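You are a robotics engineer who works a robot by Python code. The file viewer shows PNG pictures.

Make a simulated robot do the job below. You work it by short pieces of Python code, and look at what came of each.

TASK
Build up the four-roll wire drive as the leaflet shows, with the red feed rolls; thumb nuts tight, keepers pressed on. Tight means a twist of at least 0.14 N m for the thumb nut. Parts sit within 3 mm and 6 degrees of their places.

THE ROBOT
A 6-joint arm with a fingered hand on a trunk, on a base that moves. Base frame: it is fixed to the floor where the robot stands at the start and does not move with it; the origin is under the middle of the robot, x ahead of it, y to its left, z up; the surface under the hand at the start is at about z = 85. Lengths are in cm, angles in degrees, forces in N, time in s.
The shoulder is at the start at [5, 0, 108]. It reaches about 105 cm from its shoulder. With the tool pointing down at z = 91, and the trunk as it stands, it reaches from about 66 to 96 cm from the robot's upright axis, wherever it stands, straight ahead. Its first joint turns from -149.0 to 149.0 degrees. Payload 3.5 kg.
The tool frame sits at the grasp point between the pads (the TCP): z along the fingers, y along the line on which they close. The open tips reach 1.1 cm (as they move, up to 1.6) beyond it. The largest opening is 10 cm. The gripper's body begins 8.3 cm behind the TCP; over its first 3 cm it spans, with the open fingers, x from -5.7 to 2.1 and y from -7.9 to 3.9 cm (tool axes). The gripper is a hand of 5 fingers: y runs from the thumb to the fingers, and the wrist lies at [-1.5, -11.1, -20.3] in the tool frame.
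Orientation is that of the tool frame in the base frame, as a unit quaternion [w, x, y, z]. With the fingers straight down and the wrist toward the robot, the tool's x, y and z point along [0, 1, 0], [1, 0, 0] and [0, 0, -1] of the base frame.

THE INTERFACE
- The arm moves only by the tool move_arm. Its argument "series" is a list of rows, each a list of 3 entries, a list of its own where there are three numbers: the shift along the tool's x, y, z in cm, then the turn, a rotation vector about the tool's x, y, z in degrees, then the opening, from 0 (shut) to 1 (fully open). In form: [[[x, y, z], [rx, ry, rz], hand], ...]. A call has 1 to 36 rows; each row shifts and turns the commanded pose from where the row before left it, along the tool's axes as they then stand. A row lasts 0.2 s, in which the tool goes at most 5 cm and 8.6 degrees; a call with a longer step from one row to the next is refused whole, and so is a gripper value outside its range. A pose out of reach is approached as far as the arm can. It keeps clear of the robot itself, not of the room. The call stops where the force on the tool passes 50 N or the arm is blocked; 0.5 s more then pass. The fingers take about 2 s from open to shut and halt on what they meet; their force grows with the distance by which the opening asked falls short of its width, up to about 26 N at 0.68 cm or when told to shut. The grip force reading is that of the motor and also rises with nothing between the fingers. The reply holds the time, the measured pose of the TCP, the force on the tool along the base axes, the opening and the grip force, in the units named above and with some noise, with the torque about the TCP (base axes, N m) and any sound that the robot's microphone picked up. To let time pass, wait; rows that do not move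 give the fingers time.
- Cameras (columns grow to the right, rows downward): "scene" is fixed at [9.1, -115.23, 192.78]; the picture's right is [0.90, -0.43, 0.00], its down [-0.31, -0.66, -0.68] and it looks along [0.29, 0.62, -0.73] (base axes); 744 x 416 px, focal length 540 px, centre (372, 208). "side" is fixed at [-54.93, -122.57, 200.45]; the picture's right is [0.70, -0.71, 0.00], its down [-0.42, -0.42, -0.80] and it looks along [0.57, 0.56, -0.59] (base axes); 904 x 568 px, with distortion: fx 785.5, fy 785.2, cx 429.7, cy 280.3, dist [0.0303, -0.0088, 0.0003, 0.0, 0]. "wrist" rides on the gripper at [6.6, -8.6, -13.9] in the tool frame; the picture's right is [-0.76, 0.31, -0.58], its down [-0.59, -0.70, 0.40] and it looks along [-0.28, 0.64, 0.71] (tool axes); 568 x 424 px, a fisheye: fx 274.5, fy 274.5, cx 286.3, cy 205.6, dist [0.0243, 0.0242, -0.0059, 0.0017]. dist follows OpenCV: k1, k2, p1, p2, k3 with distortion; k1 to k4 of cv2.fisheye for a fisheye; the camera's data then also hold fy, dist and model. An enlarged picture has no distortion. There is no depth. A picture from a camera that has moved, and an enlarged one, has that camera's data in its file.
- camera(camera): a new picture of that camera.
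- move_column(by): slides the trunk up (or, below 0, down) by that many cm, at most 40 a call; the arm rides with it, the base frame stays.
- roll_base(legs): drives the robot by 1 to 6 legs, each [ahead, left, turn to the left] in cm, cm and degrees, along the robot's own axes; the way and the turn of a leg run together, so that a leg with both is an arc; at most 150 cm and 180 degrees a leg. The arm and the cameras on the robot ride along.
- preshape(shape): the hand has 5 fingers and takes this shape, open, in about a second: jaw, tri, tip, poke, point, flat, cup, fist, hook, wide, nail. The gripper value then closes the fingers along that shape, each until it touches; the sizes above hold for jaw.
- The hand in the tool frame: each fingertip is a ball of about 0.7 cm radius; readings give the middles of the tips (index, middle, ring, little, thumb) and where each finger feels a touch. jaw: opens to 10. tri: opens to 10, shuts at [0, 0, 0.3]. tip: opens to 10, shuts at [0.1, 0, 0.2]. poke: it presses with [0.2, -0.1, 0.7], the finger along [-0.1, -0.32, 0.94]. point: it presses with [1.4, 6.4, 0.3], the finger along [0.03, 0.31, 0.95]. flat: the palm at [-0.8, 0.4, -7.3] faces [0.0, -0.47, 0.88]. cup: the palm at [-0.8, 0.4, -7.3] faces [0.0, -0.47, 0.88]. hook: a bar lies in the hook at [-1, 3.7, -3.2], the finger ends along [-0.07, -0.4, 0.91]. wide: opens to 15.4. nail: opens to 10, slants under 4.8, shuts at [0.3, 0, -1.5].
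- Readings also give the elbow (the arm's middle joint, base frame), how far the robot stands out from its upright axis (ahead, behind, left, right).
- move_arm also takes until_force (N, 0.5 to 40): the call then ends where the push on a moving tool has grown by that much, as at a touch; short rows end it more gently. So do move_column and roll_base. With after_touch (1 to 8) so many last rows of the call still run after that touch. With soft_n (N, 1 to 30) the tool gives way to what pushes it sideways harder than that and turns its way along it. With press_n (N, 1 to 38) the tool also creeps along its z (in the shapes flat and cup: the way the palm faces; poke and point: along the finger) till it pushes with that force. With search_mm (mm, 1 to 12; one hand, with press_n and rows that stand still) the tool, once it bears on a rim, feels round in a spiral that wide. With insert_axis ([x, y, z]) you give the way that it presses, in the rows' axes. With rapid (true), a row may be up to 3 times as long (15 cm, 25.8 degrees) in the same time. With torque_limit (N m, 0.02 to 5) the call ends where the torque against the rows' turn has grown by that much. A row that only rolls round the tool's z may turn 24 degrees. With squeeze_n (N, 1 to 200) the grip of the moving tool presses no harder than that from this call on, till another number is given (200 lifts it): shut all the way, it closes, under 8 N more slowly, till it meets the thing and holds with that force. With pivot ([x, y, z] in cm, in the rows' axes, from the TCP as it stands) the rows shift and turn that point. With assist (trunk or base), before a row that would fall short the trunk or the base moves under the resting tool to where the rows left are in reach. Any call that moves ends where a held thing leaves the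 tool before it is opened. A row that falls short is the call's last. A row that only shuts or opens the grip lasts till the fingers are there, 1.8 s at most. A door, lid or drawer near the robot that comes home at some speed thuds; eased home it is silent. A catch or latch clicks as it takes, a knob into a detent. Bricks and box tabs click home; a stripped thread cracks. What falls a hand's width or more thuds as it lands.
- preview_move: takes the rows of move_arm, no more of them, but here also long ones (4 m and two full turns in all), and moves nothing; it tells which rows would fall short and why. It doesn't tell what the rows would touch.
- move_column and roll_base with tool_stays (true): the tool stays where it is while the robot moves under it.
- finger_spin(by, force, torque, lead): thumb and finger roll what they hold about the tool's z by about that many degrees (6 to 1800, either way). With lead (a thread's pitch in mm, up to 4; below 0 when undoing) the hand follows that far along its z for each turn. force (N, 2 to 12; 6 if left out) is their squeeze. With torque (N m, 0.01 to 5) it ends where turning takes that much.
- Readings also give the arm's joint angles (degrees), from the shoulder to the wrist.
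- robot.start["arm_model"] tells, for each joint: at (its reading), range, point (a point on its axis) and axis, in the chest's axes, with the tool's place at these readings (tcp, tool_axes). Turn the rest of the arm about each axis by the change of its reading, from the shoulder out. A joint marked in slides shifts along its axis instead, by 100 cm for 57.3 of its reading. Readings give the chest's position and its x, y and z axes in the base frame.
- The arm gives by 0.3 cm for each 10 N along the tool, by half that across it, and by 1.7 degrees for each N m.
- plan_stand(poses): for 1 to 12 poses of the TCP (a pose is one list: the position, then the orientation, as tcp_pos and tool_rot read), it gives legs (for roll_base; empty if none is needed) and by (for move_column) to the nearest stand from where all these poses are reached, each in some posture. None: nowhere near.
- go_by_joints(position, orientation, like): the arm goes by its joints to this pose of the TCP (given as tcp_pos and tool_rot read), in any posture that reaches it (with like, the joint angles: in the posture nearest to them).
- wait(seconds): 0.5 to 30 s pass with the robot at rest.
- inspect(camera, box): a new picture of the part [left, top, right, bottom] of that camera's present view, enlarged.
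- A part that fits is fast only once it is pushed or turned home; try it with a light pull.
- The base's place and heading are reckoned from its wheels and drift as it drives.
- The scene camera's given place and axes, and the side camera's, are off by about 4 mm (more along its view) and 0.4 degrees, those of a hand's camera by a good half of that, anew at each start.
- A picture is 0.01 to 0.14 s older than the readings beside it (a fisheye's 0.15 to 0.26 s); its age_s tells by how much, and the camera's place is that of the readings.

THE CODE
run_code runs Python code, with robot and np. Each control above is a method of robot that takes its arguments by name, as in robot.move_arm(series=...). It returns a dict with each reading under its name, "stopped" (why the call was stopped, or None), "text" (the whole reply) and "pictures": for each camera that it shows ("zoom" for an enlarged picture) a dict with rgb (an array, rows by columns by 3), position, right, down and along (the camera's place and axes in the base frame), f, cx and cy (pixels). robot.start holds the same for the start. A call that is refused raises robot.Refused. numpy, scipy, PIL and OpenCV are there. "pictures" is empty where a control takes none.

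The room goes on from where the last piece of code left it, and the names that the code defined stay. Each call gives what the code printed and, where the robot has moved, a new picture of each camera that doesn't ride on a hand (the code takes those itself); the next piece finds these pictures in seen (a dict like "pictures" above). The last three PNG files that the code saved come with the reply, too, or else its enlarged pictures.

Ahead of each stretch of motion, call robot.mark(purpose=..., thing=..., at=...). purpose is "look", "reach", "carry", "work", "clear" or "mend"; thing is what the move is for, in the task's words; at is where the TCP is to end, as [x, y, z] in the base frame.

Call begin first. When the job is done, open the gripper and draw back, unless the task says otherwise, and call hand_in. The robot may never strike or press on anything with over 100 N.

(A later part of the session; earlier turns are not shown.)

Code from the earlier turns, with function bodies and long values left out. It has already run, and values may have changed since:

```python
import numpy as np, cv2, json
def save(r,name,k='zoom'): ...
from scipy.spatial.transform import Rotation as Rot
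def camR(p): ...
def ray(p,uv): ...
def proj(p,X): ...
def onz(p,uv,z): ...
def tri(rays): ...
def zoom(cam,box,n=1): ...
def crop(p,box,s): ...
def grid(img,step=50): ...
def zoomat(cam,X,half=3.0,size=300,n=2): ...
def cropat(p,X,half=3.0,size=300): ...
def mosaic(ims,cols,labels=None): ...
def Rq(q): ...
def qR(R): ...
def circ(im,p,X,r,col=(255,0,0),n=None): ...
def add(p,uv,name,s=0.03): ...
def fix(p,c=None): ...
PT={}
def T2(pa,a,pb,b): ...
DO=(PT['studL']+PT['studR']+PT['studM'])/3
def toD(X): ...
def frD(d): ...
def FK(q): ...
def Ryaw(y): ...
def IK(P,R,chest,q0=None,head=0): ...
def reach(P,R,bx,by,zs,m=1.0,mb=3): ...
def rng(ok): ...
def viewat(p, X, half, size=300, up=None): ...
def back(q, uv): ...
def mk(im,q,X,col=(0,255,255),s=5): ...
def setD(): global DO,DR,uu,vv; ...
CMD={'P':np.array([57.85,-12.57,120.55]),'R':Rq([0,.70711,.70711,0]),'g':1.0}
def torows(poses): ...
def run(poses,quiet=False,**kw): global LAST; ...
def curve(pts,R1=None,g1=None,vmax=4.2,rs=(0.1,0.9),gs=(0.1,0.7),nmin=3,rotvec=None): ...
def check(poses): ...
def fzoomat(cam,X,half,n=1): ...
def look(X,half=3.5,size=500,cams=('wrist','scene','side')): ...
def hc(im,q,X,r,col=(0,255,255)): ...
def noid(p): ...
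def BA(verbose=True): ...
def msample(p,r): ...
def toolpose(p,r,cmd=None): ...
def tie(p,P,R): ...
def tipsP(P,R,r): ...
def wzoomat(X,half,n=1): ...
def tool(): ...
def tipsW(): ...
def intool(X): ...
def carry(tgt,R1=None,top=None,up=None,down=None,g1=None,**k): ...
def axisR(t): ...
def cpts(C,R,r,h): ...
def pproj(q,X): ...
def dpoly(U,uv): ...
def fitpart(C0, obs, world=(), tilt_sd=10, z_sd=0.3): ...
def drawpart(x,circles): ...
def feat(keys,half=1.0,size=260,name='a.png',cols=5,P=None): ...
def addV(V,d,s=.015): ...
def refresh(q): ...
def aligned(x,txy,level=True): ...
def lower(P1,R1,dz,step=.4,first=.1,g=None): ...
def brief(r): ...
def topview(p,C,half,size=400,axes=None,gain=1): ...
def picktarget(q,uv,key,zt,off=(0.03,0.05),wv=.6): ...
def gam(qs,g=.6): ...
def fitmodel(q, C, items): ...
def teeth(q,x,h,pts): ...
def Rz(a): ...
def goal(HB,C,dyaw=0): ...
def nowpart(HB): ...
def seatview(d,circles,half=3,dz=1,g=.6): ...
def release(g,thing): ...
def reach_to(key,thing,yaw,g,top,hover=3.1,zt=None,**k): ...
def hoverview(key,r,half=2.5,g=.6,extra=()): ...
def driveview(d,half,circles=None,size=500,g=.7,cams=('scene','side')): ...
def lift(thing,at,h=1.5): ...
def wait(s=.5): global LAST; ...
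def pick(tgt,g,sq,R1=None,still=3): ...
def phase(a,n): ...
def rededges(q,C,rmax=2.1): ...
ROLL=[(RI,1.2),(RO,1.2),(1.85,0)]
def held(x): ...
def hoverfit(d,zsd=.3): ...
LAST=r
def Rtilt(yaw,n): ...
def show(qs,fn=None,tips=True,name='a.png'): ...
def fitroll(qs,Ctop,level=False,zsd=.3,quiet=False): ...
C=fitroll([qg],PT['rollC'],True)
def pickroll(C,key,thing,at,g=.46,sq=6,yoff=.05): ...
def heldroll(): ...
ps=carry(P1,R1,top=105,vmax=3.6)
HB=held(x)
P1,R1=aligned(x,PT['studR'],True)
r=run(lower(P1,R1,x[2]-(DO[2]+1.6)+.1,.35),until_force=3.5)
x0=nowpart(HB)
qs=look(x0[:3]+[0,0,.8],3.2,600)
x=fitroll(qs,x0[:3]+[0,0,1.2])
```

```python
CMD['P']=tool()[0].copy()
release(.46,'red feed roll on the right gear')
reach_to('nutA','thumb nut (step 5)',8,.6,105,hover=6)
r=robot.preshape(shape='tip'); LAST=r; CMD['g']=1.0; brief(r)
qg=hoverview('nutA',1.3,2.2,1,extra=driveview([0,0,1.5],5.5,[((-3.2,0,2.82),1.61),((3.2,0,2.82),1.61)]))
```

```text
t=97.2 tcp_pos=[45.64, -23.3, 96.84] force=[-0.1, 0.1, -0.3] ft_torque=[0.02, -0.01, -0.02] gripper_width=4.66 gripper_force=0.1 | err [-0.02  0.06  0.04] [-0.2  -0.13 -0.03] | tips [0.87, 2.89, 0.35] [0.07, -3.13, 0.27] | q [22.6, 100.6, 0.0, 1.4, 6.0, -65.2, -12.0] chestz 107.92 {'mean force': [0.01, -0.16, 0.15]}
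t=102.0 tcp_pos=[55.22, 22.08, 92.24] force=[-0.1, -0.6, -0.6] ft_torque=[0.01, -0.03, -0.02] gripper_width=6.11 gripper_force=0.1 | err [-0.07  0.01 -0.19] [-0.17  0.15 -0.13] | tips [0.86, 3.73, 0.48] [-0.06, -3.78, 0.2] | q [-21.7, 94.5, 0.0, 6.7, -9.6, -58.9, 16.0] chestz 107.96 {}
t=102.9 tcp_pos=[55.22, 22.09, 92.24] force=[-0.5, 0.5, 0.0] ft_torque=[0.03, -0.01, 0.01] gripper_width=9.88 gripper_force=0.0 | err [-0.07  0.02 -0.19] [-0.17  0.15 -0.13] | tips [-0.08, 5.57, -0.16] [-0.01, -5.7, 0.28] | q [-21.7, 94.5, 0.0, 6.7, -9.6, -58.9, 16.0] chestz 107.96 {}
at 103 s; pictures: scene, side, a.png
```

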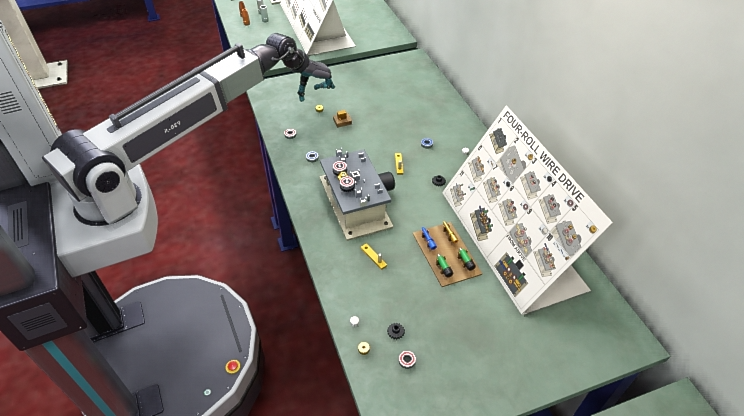

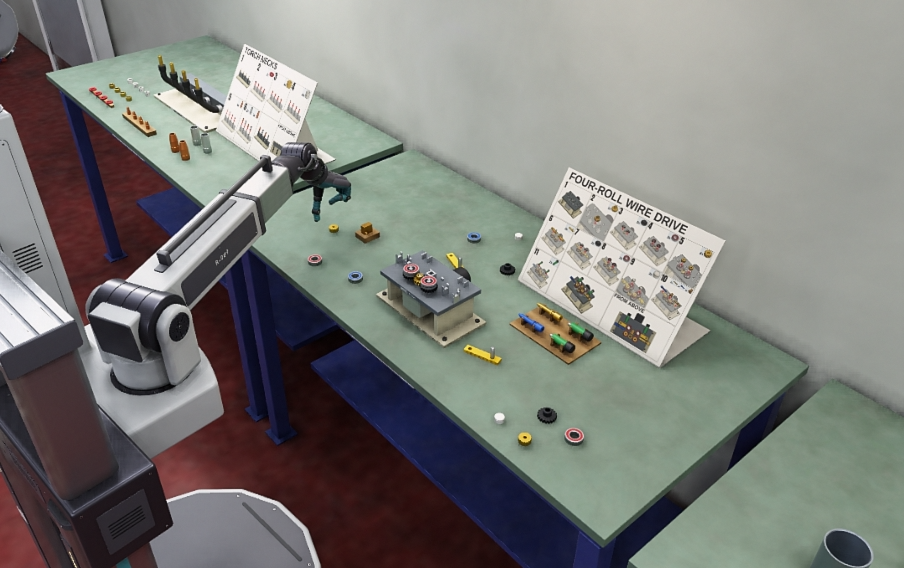

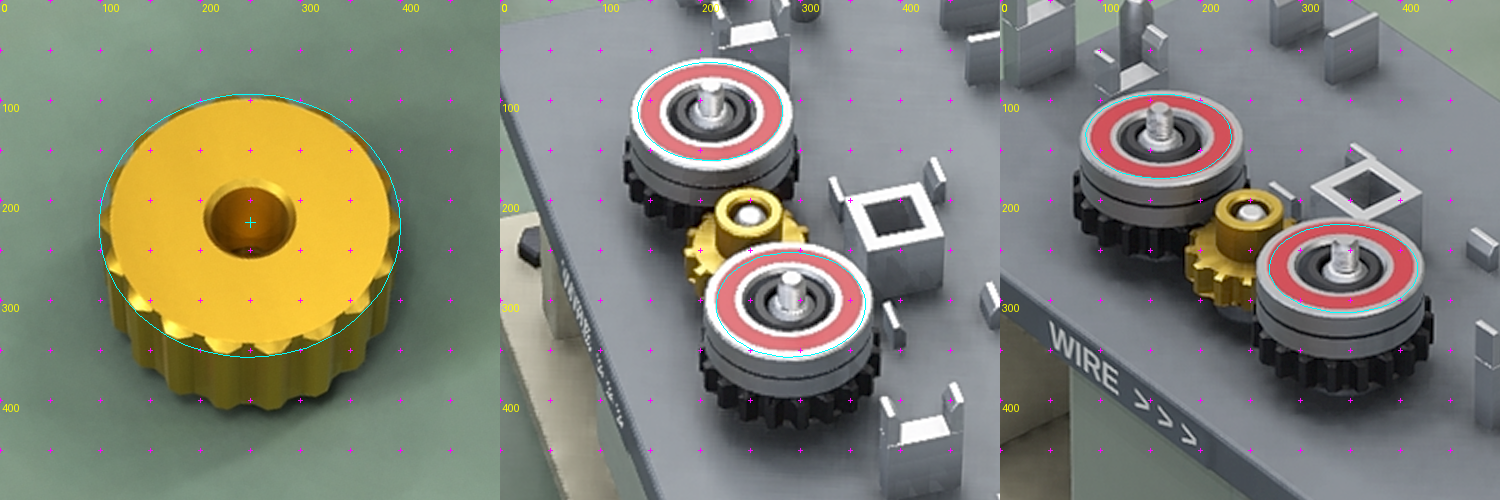

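```python
tgt=picktarget(qg,(250,219),'nutA',86.32,off=(0.03,0.0),wv=.8); print(tgt)
ps=curve([np.r_[tgt[:2],90.5],np.r_[tgt[:2],88.5],tgt],g1=.34,vmax=.9,gs=(0,.6))
r=run(ps,until_force=3)
qs=look(PT['nutA']-[0,0,.3],2.6,600); show(qs,lambda im,q:(mk(im,q,PT['nutA']),hc(im,q,PT['nutA'],1.21))); print(intool(PT['nutA']))
```

```text
seen-PT [ 0.03 -0.02  0.  ] tool-CMD [-0.03  0.01 -0.14]
[55.35 22.02 86.46]
t=106.0 tcp_pos=[55.35, 21.85, 86.39] force=[0.0, -0.7, -0.4] ft_torque=[0.02, 0.01, 0.0] gripper_width=3.56 gripper_force=0.1 | err [-0.   -0.17 -0.07] [-0.17  0.15  0.03] | tips [-0.02, 2.07, 0.35] [-0.02, -2.42, 0.15] | q [-21.6, 88.7, 0.0, 6.6, -10.2, -53.2, 17.1] chestz 107.96 {}
[ 0.13 -0.09 -0.09]
at 106 s; pictures: scene, side, a.png
```

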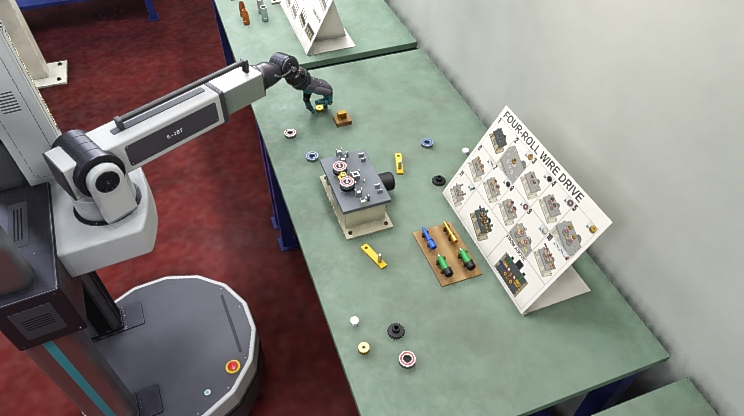

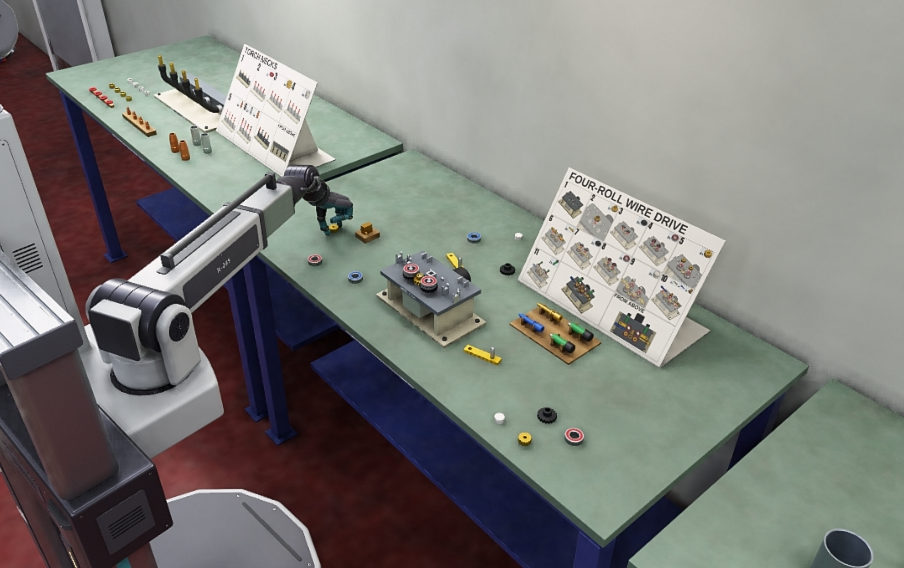

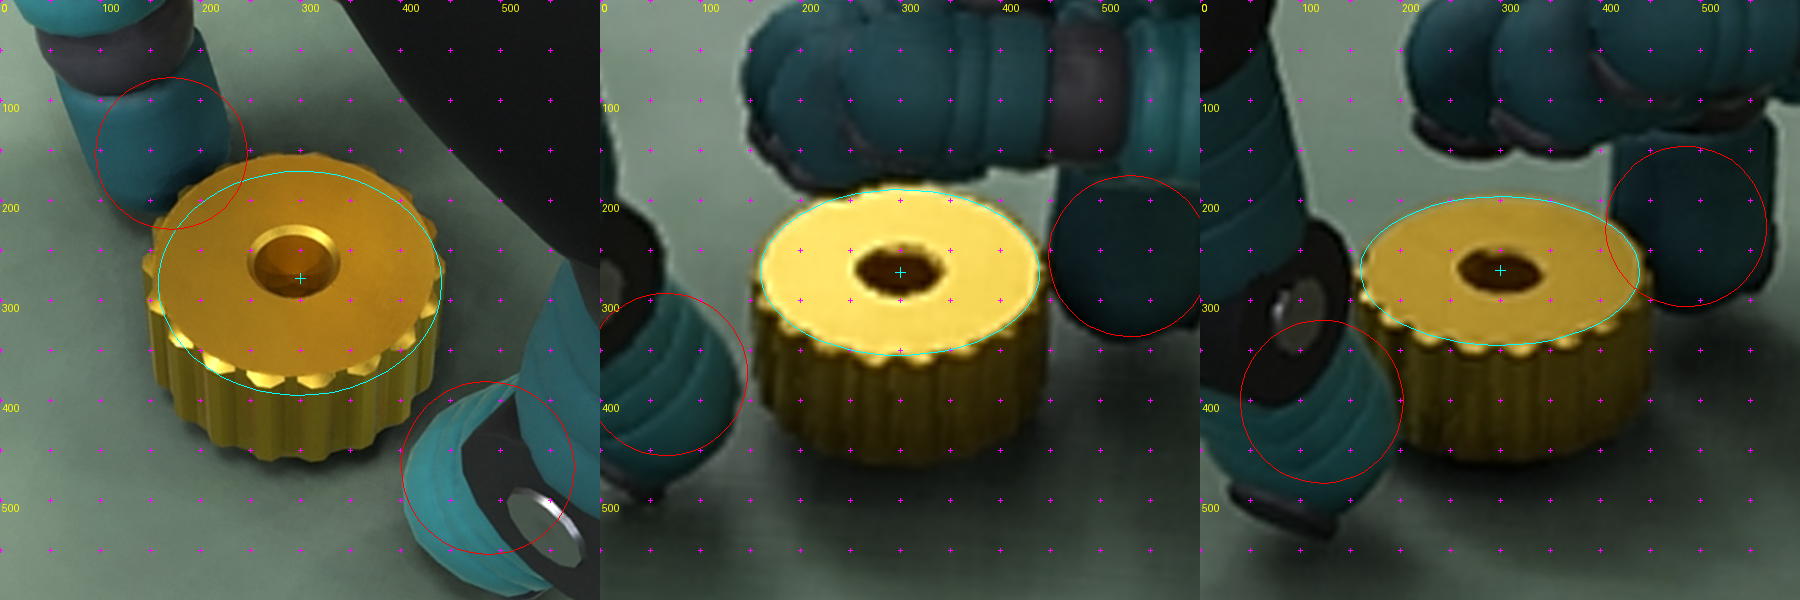

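```python
w=qs[0]
for dz in (.1,0,-.1,-.2): print(dz,intool(onz(w,(294,261),PT['nutA'][2]+dz)))
X=intool(onz(w,(294,261),PT['nutA'][2]-.03))
P=CMD['P']+CMD['R']@[X[0]-.03,X[1]+.08,.03]; R=CMD['R']; print(P-CMD['P'])
r=run([(P,R,.34),(P,R,0),(P,R,0),(P,R,0),(P,R,0)],squeeze_n=5)
qs=look(PT['nutA']-[0,0,.3],2.6,600); show(qs,lambda im,q:(mk(im,q,PT['nutA']),hc(im,q,PT['nutA'],1.21))); print(intool(PT['nutA']))
```

```text
0.1 [ 0.1   0.03 -0.19]
0 [ 0.05  0.09 -0.09]
-0.1 [0.   0.16 0.01]
-0.2 [-0.04  0.22  0.11]
[ 0.19  0.03 -0.03]
t=108.1 tcp_pos=[55.41, 22.01, 86.24] force=[-1.6, -0.8, -0.7] ft_torque=[0.01, -0.02, 0.01] gripper_width=2.0 gripper_force=5.2 | err [-0.13 -0.04 -0.19] [-0.17  0.15 -0.13] | tips [0.1, 1.7, 0.41] [0.05, -1.8, 0.28] | q [-21.6, 88.7, 0.0, 6.7, -10.2, -53.2, 17.1] chestz 107.96 {'mean force': [0.22, -0.01, -0.18], 'touch': [[-0.07, 1.22, 0.27], None, None, None, [0.1, -1.2, 0.36]]}
[ 0.05 -0.16 -0.14]
at 108 s; pictures: scene, side, a.png
```

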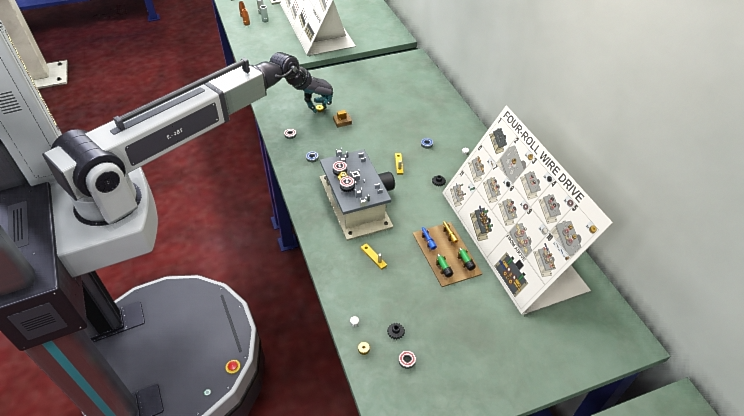

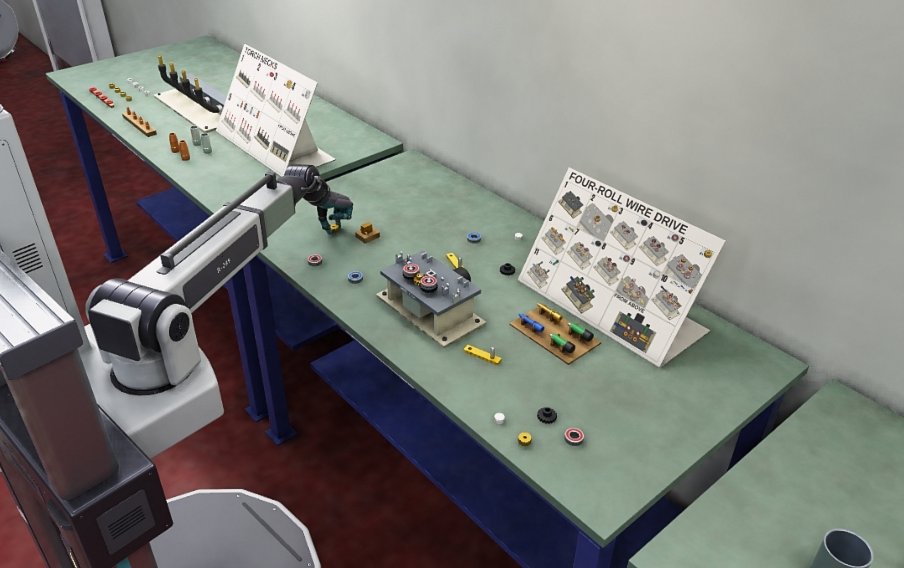

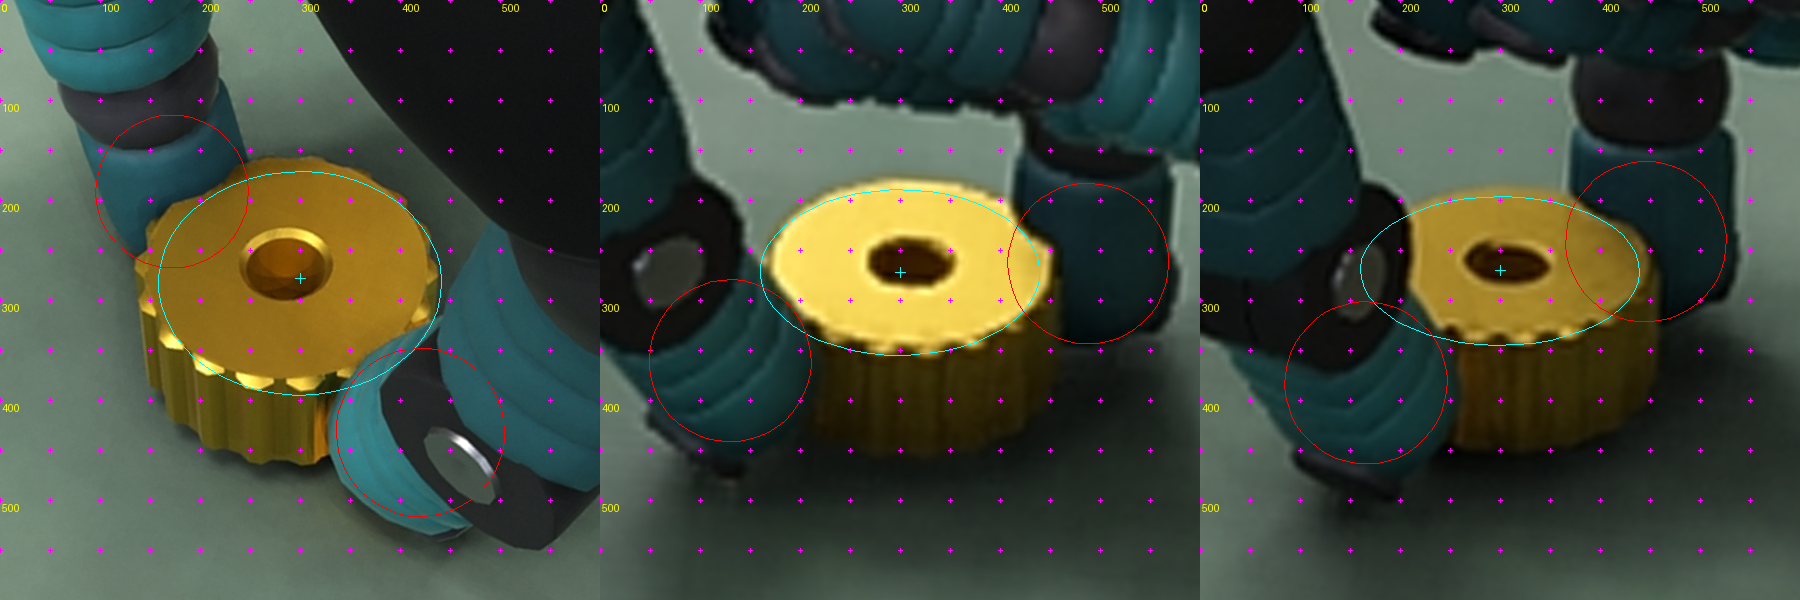

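```python
r=lift('thumb nut onto the left stud',frD([-3.2,0,5.0]))
P,R=tool(); qs=look(P+[0,0,-.4],1.9,640); show(gam(qs,.7),None,False)
```

```text
t=109.3 tcp_pos=[55.62, 22.04, 87.83] force=[0.0, 1.0, -1.1] ft_torque=[0.04, 0.02, 0.02] gripper_width=2.0 gripper_force=5.3 | err [ 0.08 -0.01 -0.1 ] [-0.1   0.24 -0.13] | tips [0.1, 1.7, 0.41] [0.05, -1.8, 0.28] | q [-21.6, 90.2, 0.0, 6.7, -10.0, -54.6, 16.7] chestz 107.96 {'touch': [[0.05, 1.25, 0.27], None, None, None, [0.07, -1.26, 0.28]]}
at 109 s; pictures: scene, side, a.png
```

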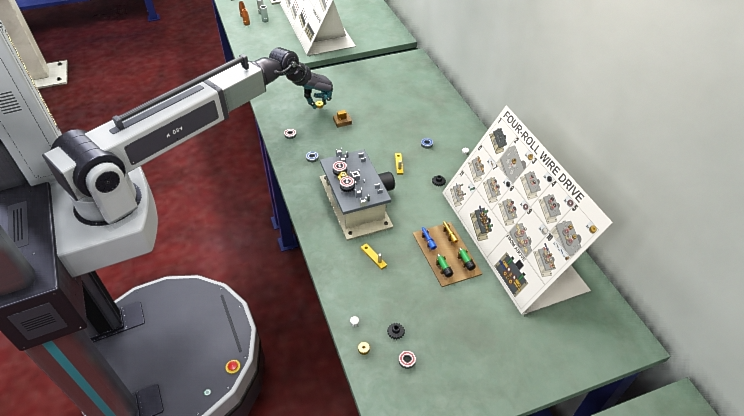

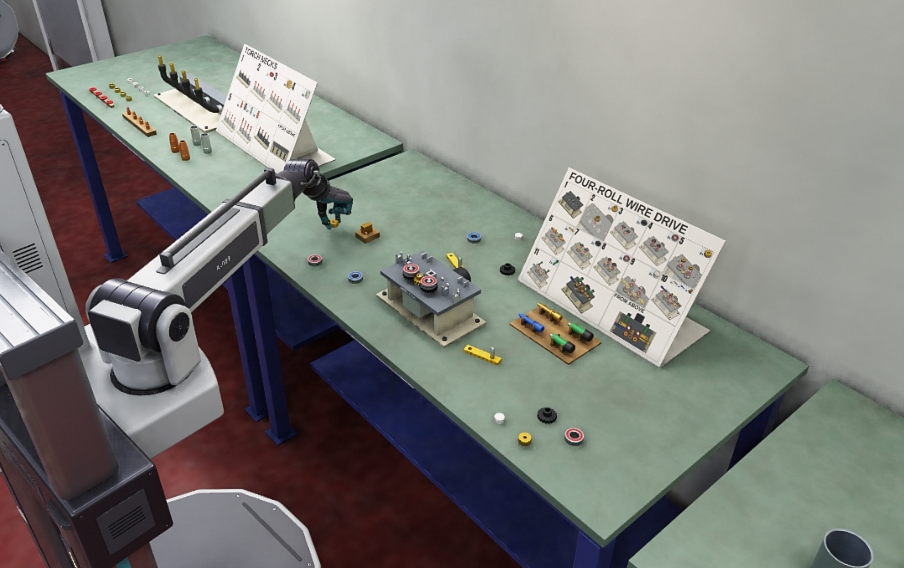

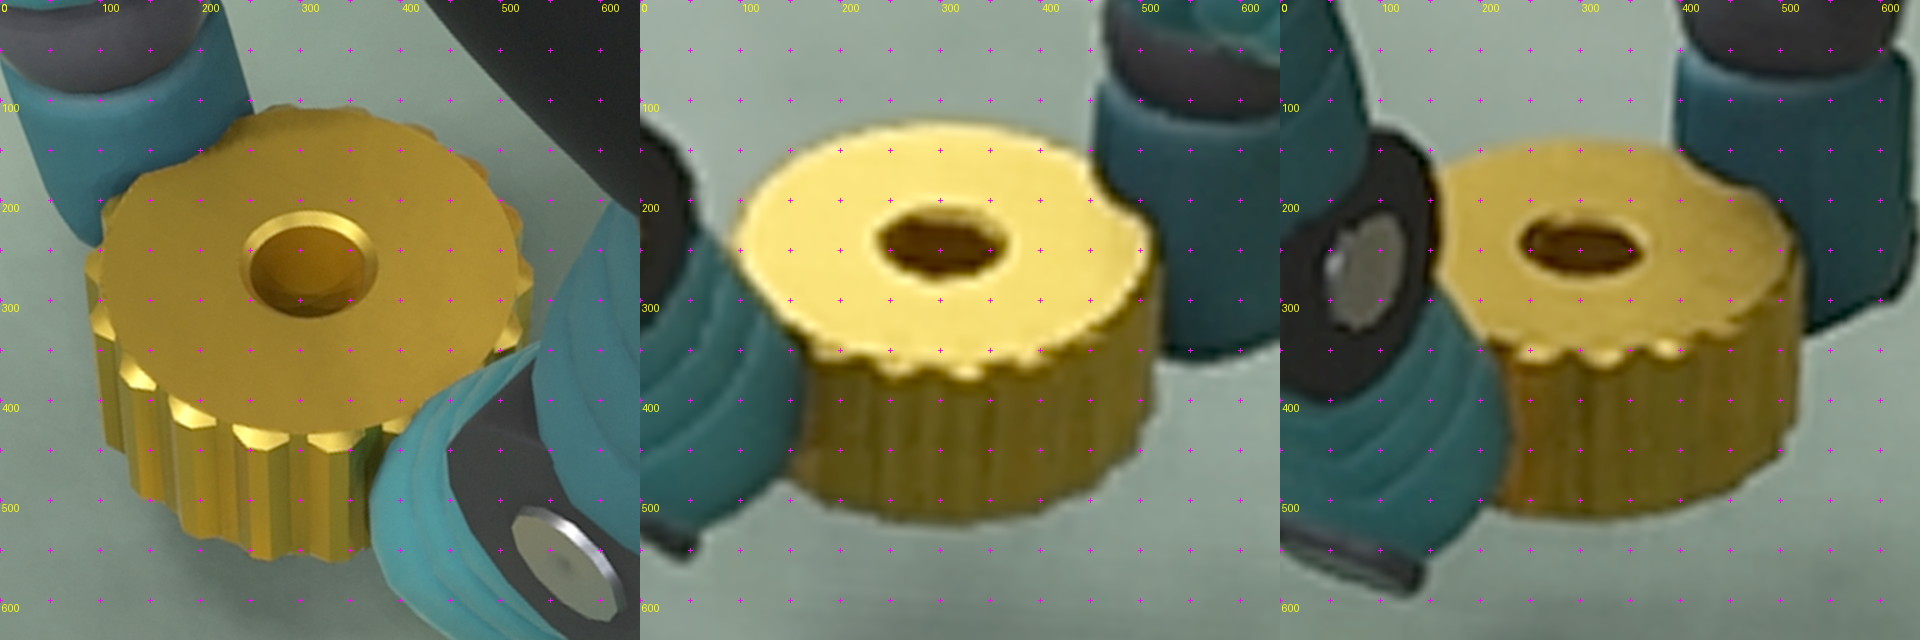

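```python
fitmodel(qg,PT['nutA']-[0,0,1.45],[('top',(1.2,1.45),[(111,220),(390,220),(250,98),(250,342)]),('hole',(.4,1.45),[(204,219),(296,219),(250,178),(250,259)]),('kb',(1.3,.05),[(272,409),(222,408),(175,392),(318,395),(357,370),(136,364)])])
w,s_,d_=qs
x=fitpart(P-[0,0,1.3],[(w,1.2,1.45,[(103,265),(310,432),(517,265),(320,108),(190,395),(130,350),(440,143),(490,195)]),(w,.4,1.45,[(240,265),(378,265),(310,210),(308,319)]),(w,1.3,.06,[(262,559),(340,562),(190,533),(136,493),(106,447)]),
 (s_,0,1.45,[(302,241)]),(s_,1.3,.06,[(310,525),(200,505),(420,503),(490,455)]),(d_,0,1.45,[(301,246)]),(d_,1.3,.06,[(310,520),(420,500),(490,460),(220,510)])])
HB=held(x); print(HB[0],HB[1][:,2])
```

```text
[ 0.05 -0.03] {'top': array([1.21, 1.45]), 'hole': array([0.4 , 1.43]), 'kb': array([1.34, 0.38])} 0.9837239176638186
bottom [55.49 22.15 86.75] D [-43.24   5.48  -7.17] tilt [-0.8  -1.15] wrist shift [-0.15  0.1   0.27] sd [0.06 0.07 0.06 1.   2.02] rms 2.96
[-0.01  0.12  1.36] [ 0.01 -0.02 -1.  ]
at 109 s; pictures: none, as the robot has not moved
```

```python
x=fitpart(P-[0,0,1.3],[(w,1.21,1.45,[(103,265),(310,432),(517,265),(320,108),(190,395),(130,350),(440,143),(490,195)]),(w,.4,1.45,[(240,265),(378,265),(310,210),(308,319)]),(w,1.32,.36,[(262,559),(340,562),(190,533),(136,493),(106,447)]),
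 (s_,0,1.45,[(302,241)]),(s_,1.3,.36,[(310,525),(200,505),(420,503),(490,455)]),(d_,0,1.45,[(301,246)]),(d_,1.3,.36,[(310,520),(420,500),(490,460),(220,510)])])
HB=held(x); print(HB[0],HB[1][:,2])
assert np.abs(x[3:5]).max()<4
P1,R1=goal(HB,PT['studL']+[0,0,.4],+4)
ps=carry(P1,R1,top=105,vmax=3.6); assert check(ps)
r=run(ps)
NUT=[(1.21,1.45),(.4,1.45),(1.32,.36),(.35,0)]
DCIRC=[((-3.2,0,2.82),1.61),((3.2,0,2.82),1.61),((-3.2,0,3.63),.2),((3.2,0,3.63),.2),((0,0,2.62),.25)]
if not r['stopped']:
    x0=nowpart(HB); print(toD(x0[:3]),x0[3:5]); qs=look(x0[:3]+[0,0,0],2.5,640); show(gam(qs,.8),drawpart(x0,NUT),False)
```

```text
bottom [55.43 22.19 86.52] D [-43.27   5.43  -7.4 ] tilt [2.29 0.21] wrist shift [-0.08  0.01 -0.05] sd [0.05 0.06 0.04 1.23 1.48] rms 0.53
[0.13 0.01 1.27] [-0.04 -0.01 -1.  ]
t=114.3 tcp_pos=[46.34, -17.42, 99.16] force=[0.5, -0.6, -0.5] ft_torque=[0.0, 0.04, 0.03] gripper_width=2.0 gripper_force=4.5 | err [ 0.04 -0.13 -0.03] [-0.06  0.04 -0.07] | tips [-0.07, 1.6, 0.23] [0.24, -1.83, 0.27] | q [20.5, 103.1, 0.0, 1.7, 18.2, -70.9, -34.1] chestz 107.98 {'touch': [[0.06, 1.17, 0.26], None, None, None, [0.28, -1.15, 0.3]]}
[-3.12  0.04  3.95] [ 0.16 -0.18]
at 114 s; pictures: scene, side, a.png
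```

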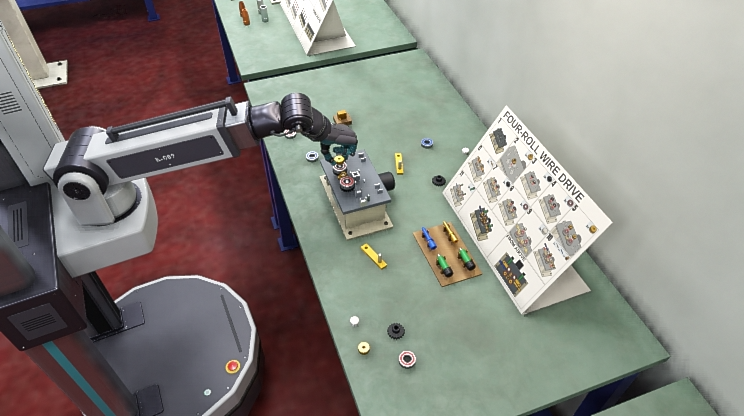

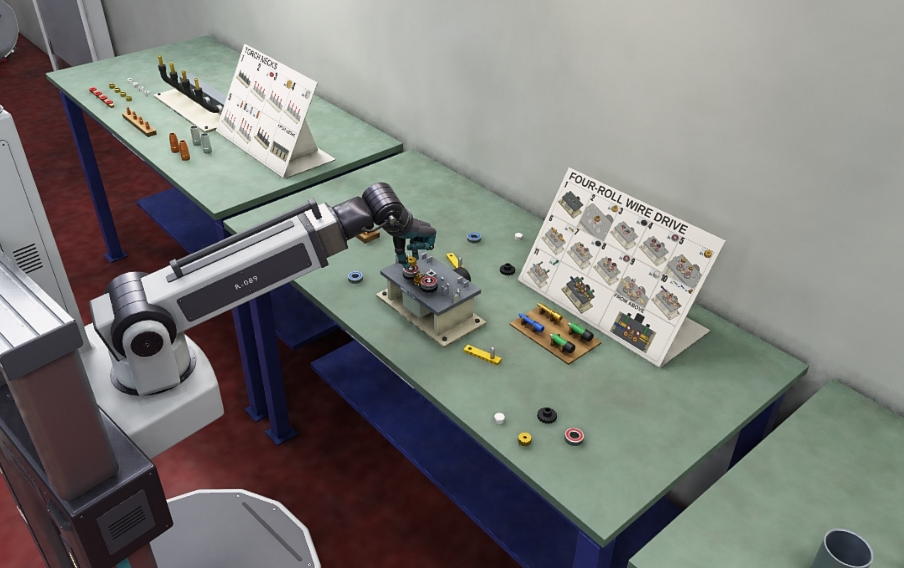

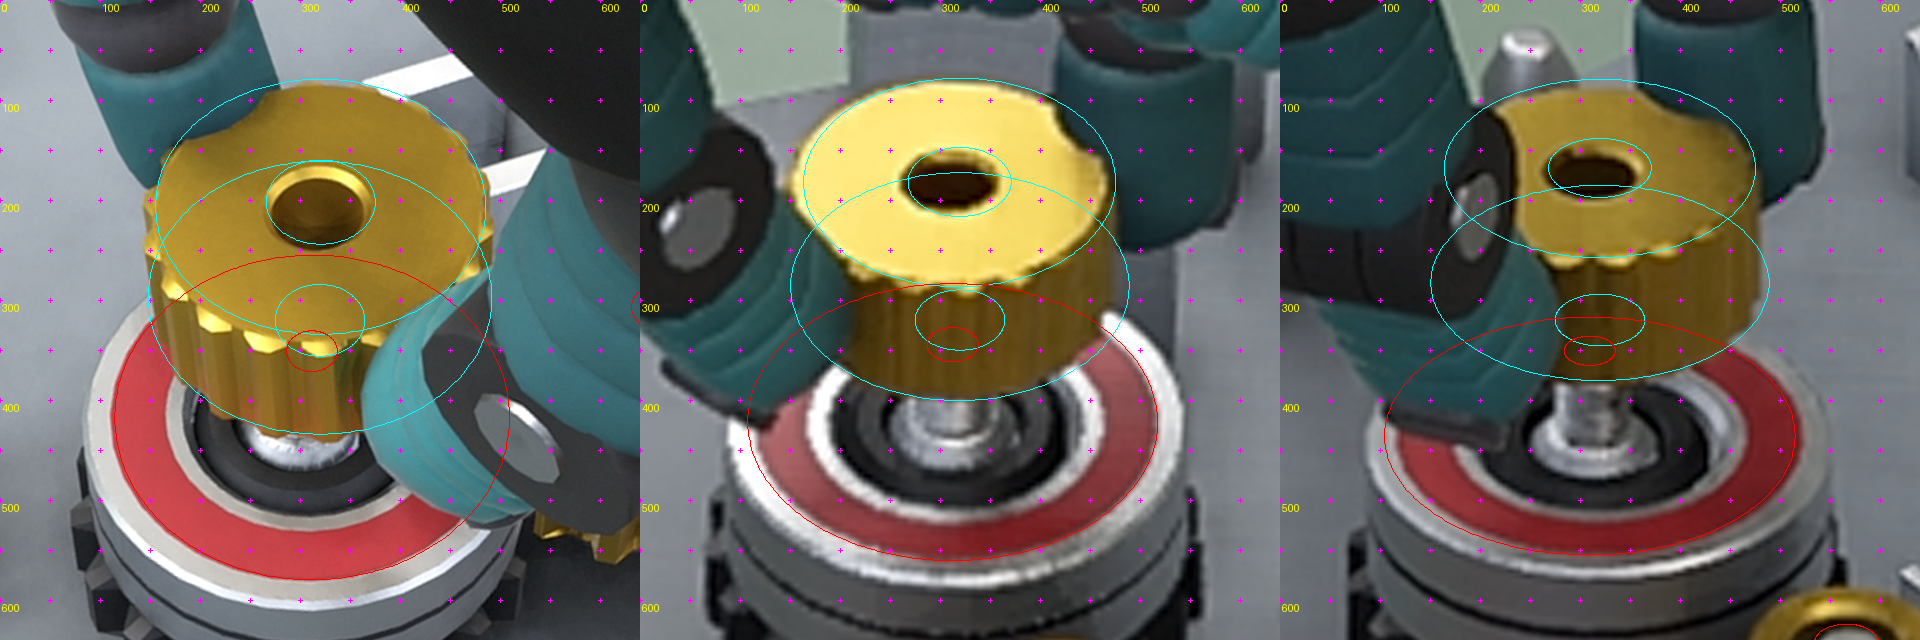

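```python
w,s_,d_=qs
x=fitpart(x0[:3],[(w,1.21,1.45,[(155,210),(320,337),(483,205),(330,85)]),(w,.4,1.45,[(267,205),(374,205),(320,165),(320,248)]),(w,1.32,.36,[(268,437),(325,440),(215,417),(180,385)]),
 (s_,0,1.45,[(311,181)]),(s_,1.3,.36,[(310,398),(400,376),(230,385)]),(d_,0,1.45,[(315,172)]),(d_,1.3,.36,[(320,382),(420,360),(470,320)])],
 [(w,frD([-3.2,0,2.82]),1.61,[(112,410),(313,580),(170,528),(450,533)])],tilt_sd=3)
HB=held(x)
P1,R1=aligned(x,PT['studL'],False); print(P1-CMD['P'])
r=run(lower(P1,R1,.95,.15,first=.05),until_force=2.5)
x0=nowpart(HB); print(toD(x0[:3]),x0[3:5]); qs=look(x0[:3]+[0,0,0.3],2.5,640); show(gam(qs,.8),drawpart(np.r_[PT['studL'][:2],x0[2],np.zeros(5)],NUT),False)
```

```text
bottom [ 46.25 -17.25  97.87] D [-3.15 -0.04  3.95] tilt [0.89 0.47] wrist shift [ 0.   -0.01 -0.02] sd [0.04 0.05 0.02 1.81 1.5 ] rms 0.57
[0.05 0.04 0.  ]
t=116.4 tcp_pos=[46.46, -17.23, 98.52] force=[1.0, 0.4, 0.8] ft_torque=[0.04, 0.0, 0.01] gripper_width=1.93 gripper_force=4.8 | err [0.11 0.02 0.28] [ 0.03 -0.03 -0.07] | tips [-0.07, 1.6, 0.23] [0.07, -1.85, 0.29] | q [20.3, 102.4, 0.0, 1.6, 18.2, -70.1, -34.2] chestz 107.98 {'stopped': "stopped in row 8: the force on the tool changed by as much as was asked; the commanded pose now lies on the row's line, as far along as the tool got", 'touch': [[-0.03, 1.07, 0.32], None, None, None, [0.11, -1.22, 0.37]]}
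[-3.28  0.02  3.37] [0.94 0.45]
at 116 s; pictures: scene, side, a.png
```

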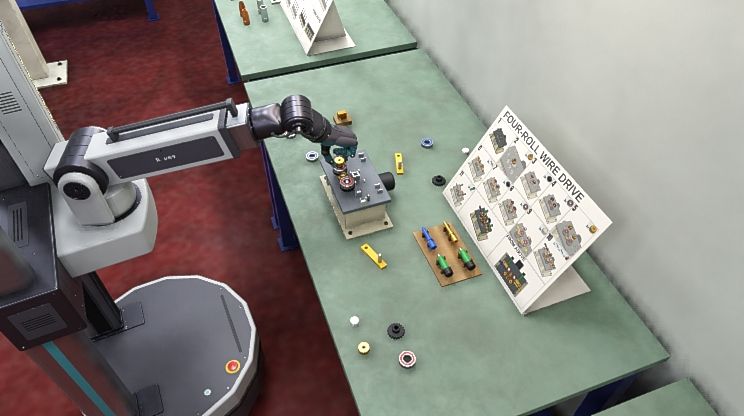

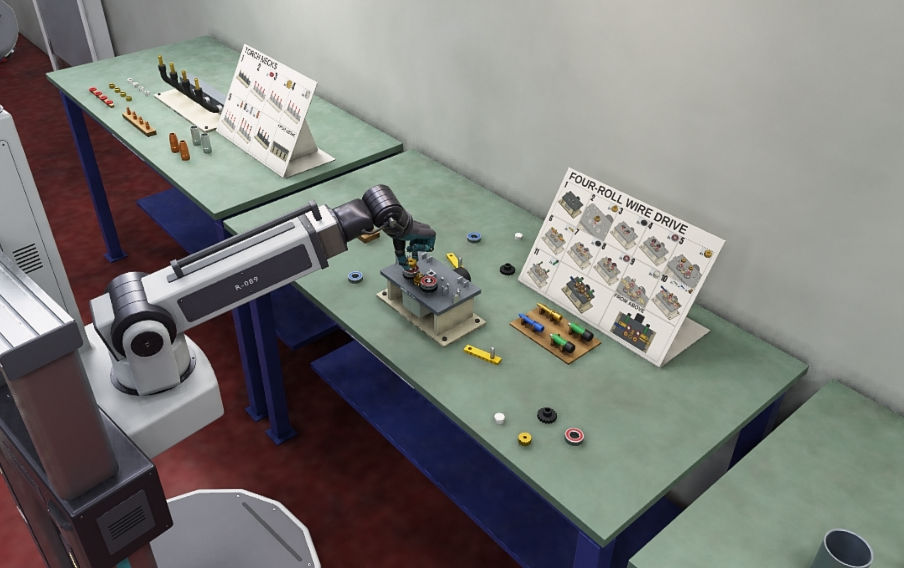

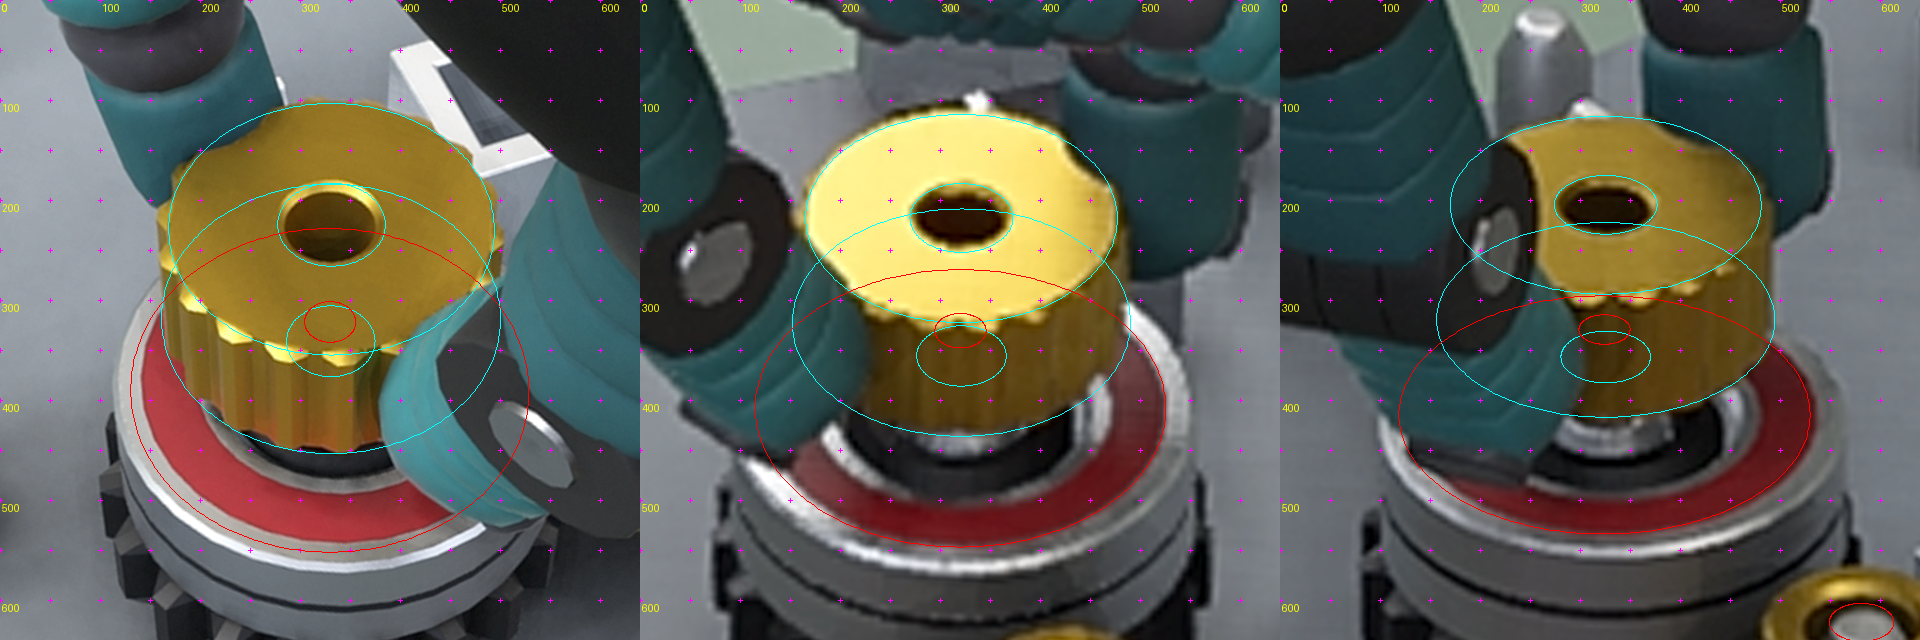

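```python
def turn_about(C,R1,n,g=None):
    P0,R0=CMD['P'],CMD['R']; rv=Rot.from_matrix(R1@R0.T).as_rotvec(); out=[]
    for i in range(1,n+1):
        dR=Rot.from_rotvec(rv*i/n).as_matrix(); out.append((C+dR@(P0-C),dR@R0,CMD['g'] if g is None else g))
    return out
CMD['P']=tool()[0].copy()
robot.mark(purpose='work',thing='left thumb nut',at=[float(v) for v in frD([-3.2,0,4.2]).round(1)])
C=CMD['P']+CMD['R']@[.07,-.05,.3]
ps=turn_about(C,Ryaw(-35),7); assert check(ps)
r=run([(CMD['P'],CMD['R'],0)]+ps,press_n=3,torque_limit=.15)
qs=look(PT['studL']+[0,0,0.1],2.5,640); show(gam(qs,.8),drawpart(np.r_[frD([-3.2,0,3.35]),np.zeros(5)],NUT),False)
```

```text
t=118.5 tcp_pos=[46.29, -17.23, 98.56] force=[0.5, 1.5, 2.5] ft_torque=[0.01, -0.01, 0.04] gripper_width=1.93 gripper_force=5.1 | err [-0.04  0.07  0.02] [-0.05 -0.15 -0.08] | tips [-0.07, 1.6, 0.23] [0.03, -1.78, 0.33] | q [11.0, 102.6, 0.0, 0.7, -15.1, -68.6, 25.2] chestz 107.98 {'touch': [[-0.04, 1.2, 0.32], None, None, None, [-0.05, -1.28, 0.31]]}
at 119 s; pictures: scene, side, a.png
```

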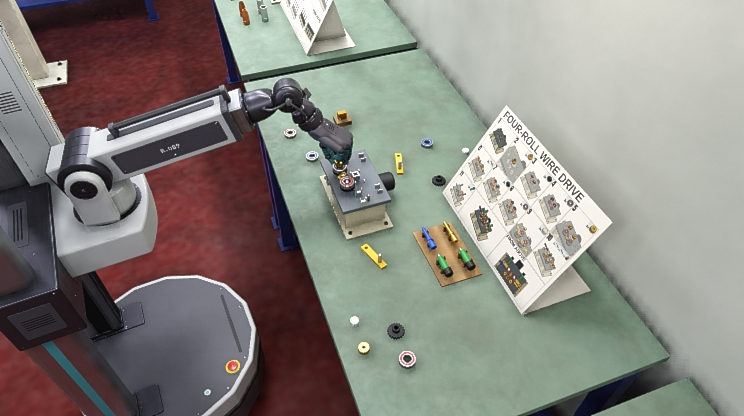

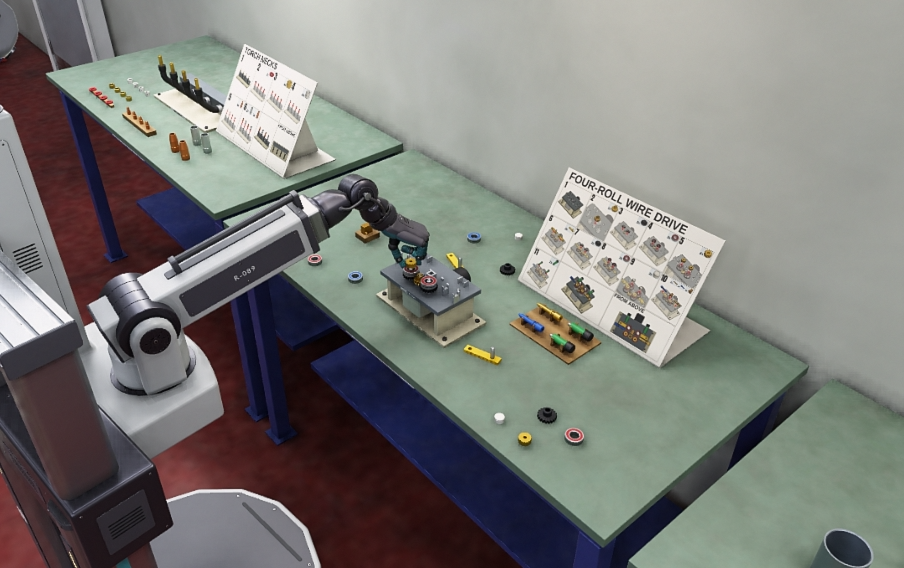

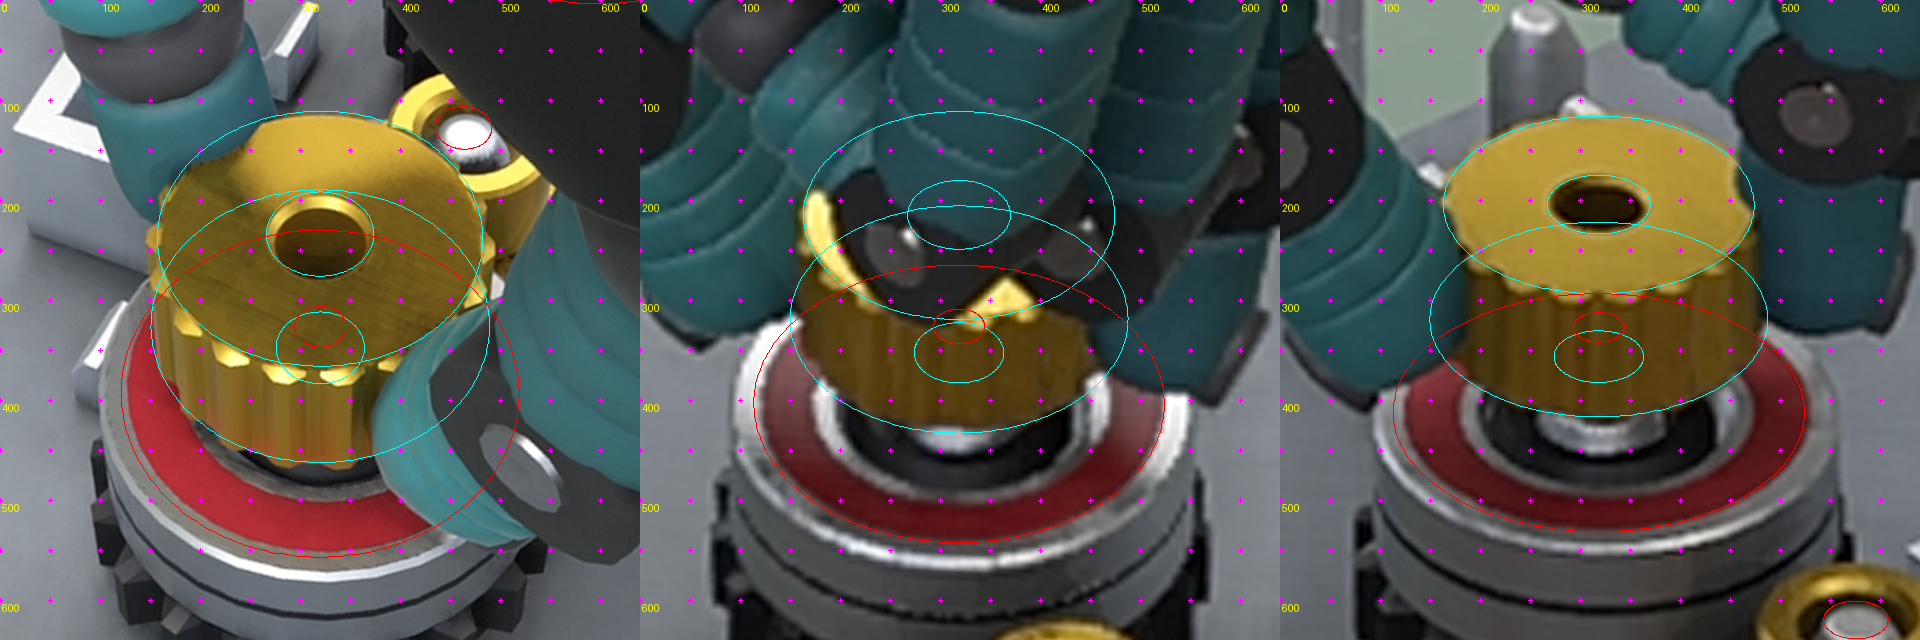

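```python
def spin(**k):
    global LAST
    r=robot.finger_spin(**k); LAST=r; print(r['text'].split('chest axes')[1].split('\n',1)[-1]); CMD['P']=np.array(r['tcp_pos'],float); brief(r); CMD['P']=tool()[0].copy(); CMD['R']=tool()[1].copy(); return r
r=spin(by=720,force=6,torque=.2,lead=1.0)
qs=look(PT['studL']+[0,0,0.1],2.5,640); show(gam(qs,.8),drawpart(np.r_[frD([-3.2,0,3.15]),np.zeros(5)],NUT),False)
```

```text
fingers rolled: 722.0
strokes: 20
t=158.4 tcp_pos=[46.32, -17.31, 98.19] force=[0.3, 0.3, 0.6] ft_torque=[-0.02, 0.0, 0.01] gripper_width=2.06 gripper_force=0.0 | err [0. 0. 0.] [ 0.05 -0.1   0.18] | tips [0.78, 1.91, 0.36] [-0.94, -2.07, 0.34] | q [11.0, 102.3, 0.0, 0.7, -15.2, -68.3, 25.2] chestz 107.98 {'fingers rolled': 722.0, 'strokes': 20}
at 159 s; pictures: scene, side, a.png
```

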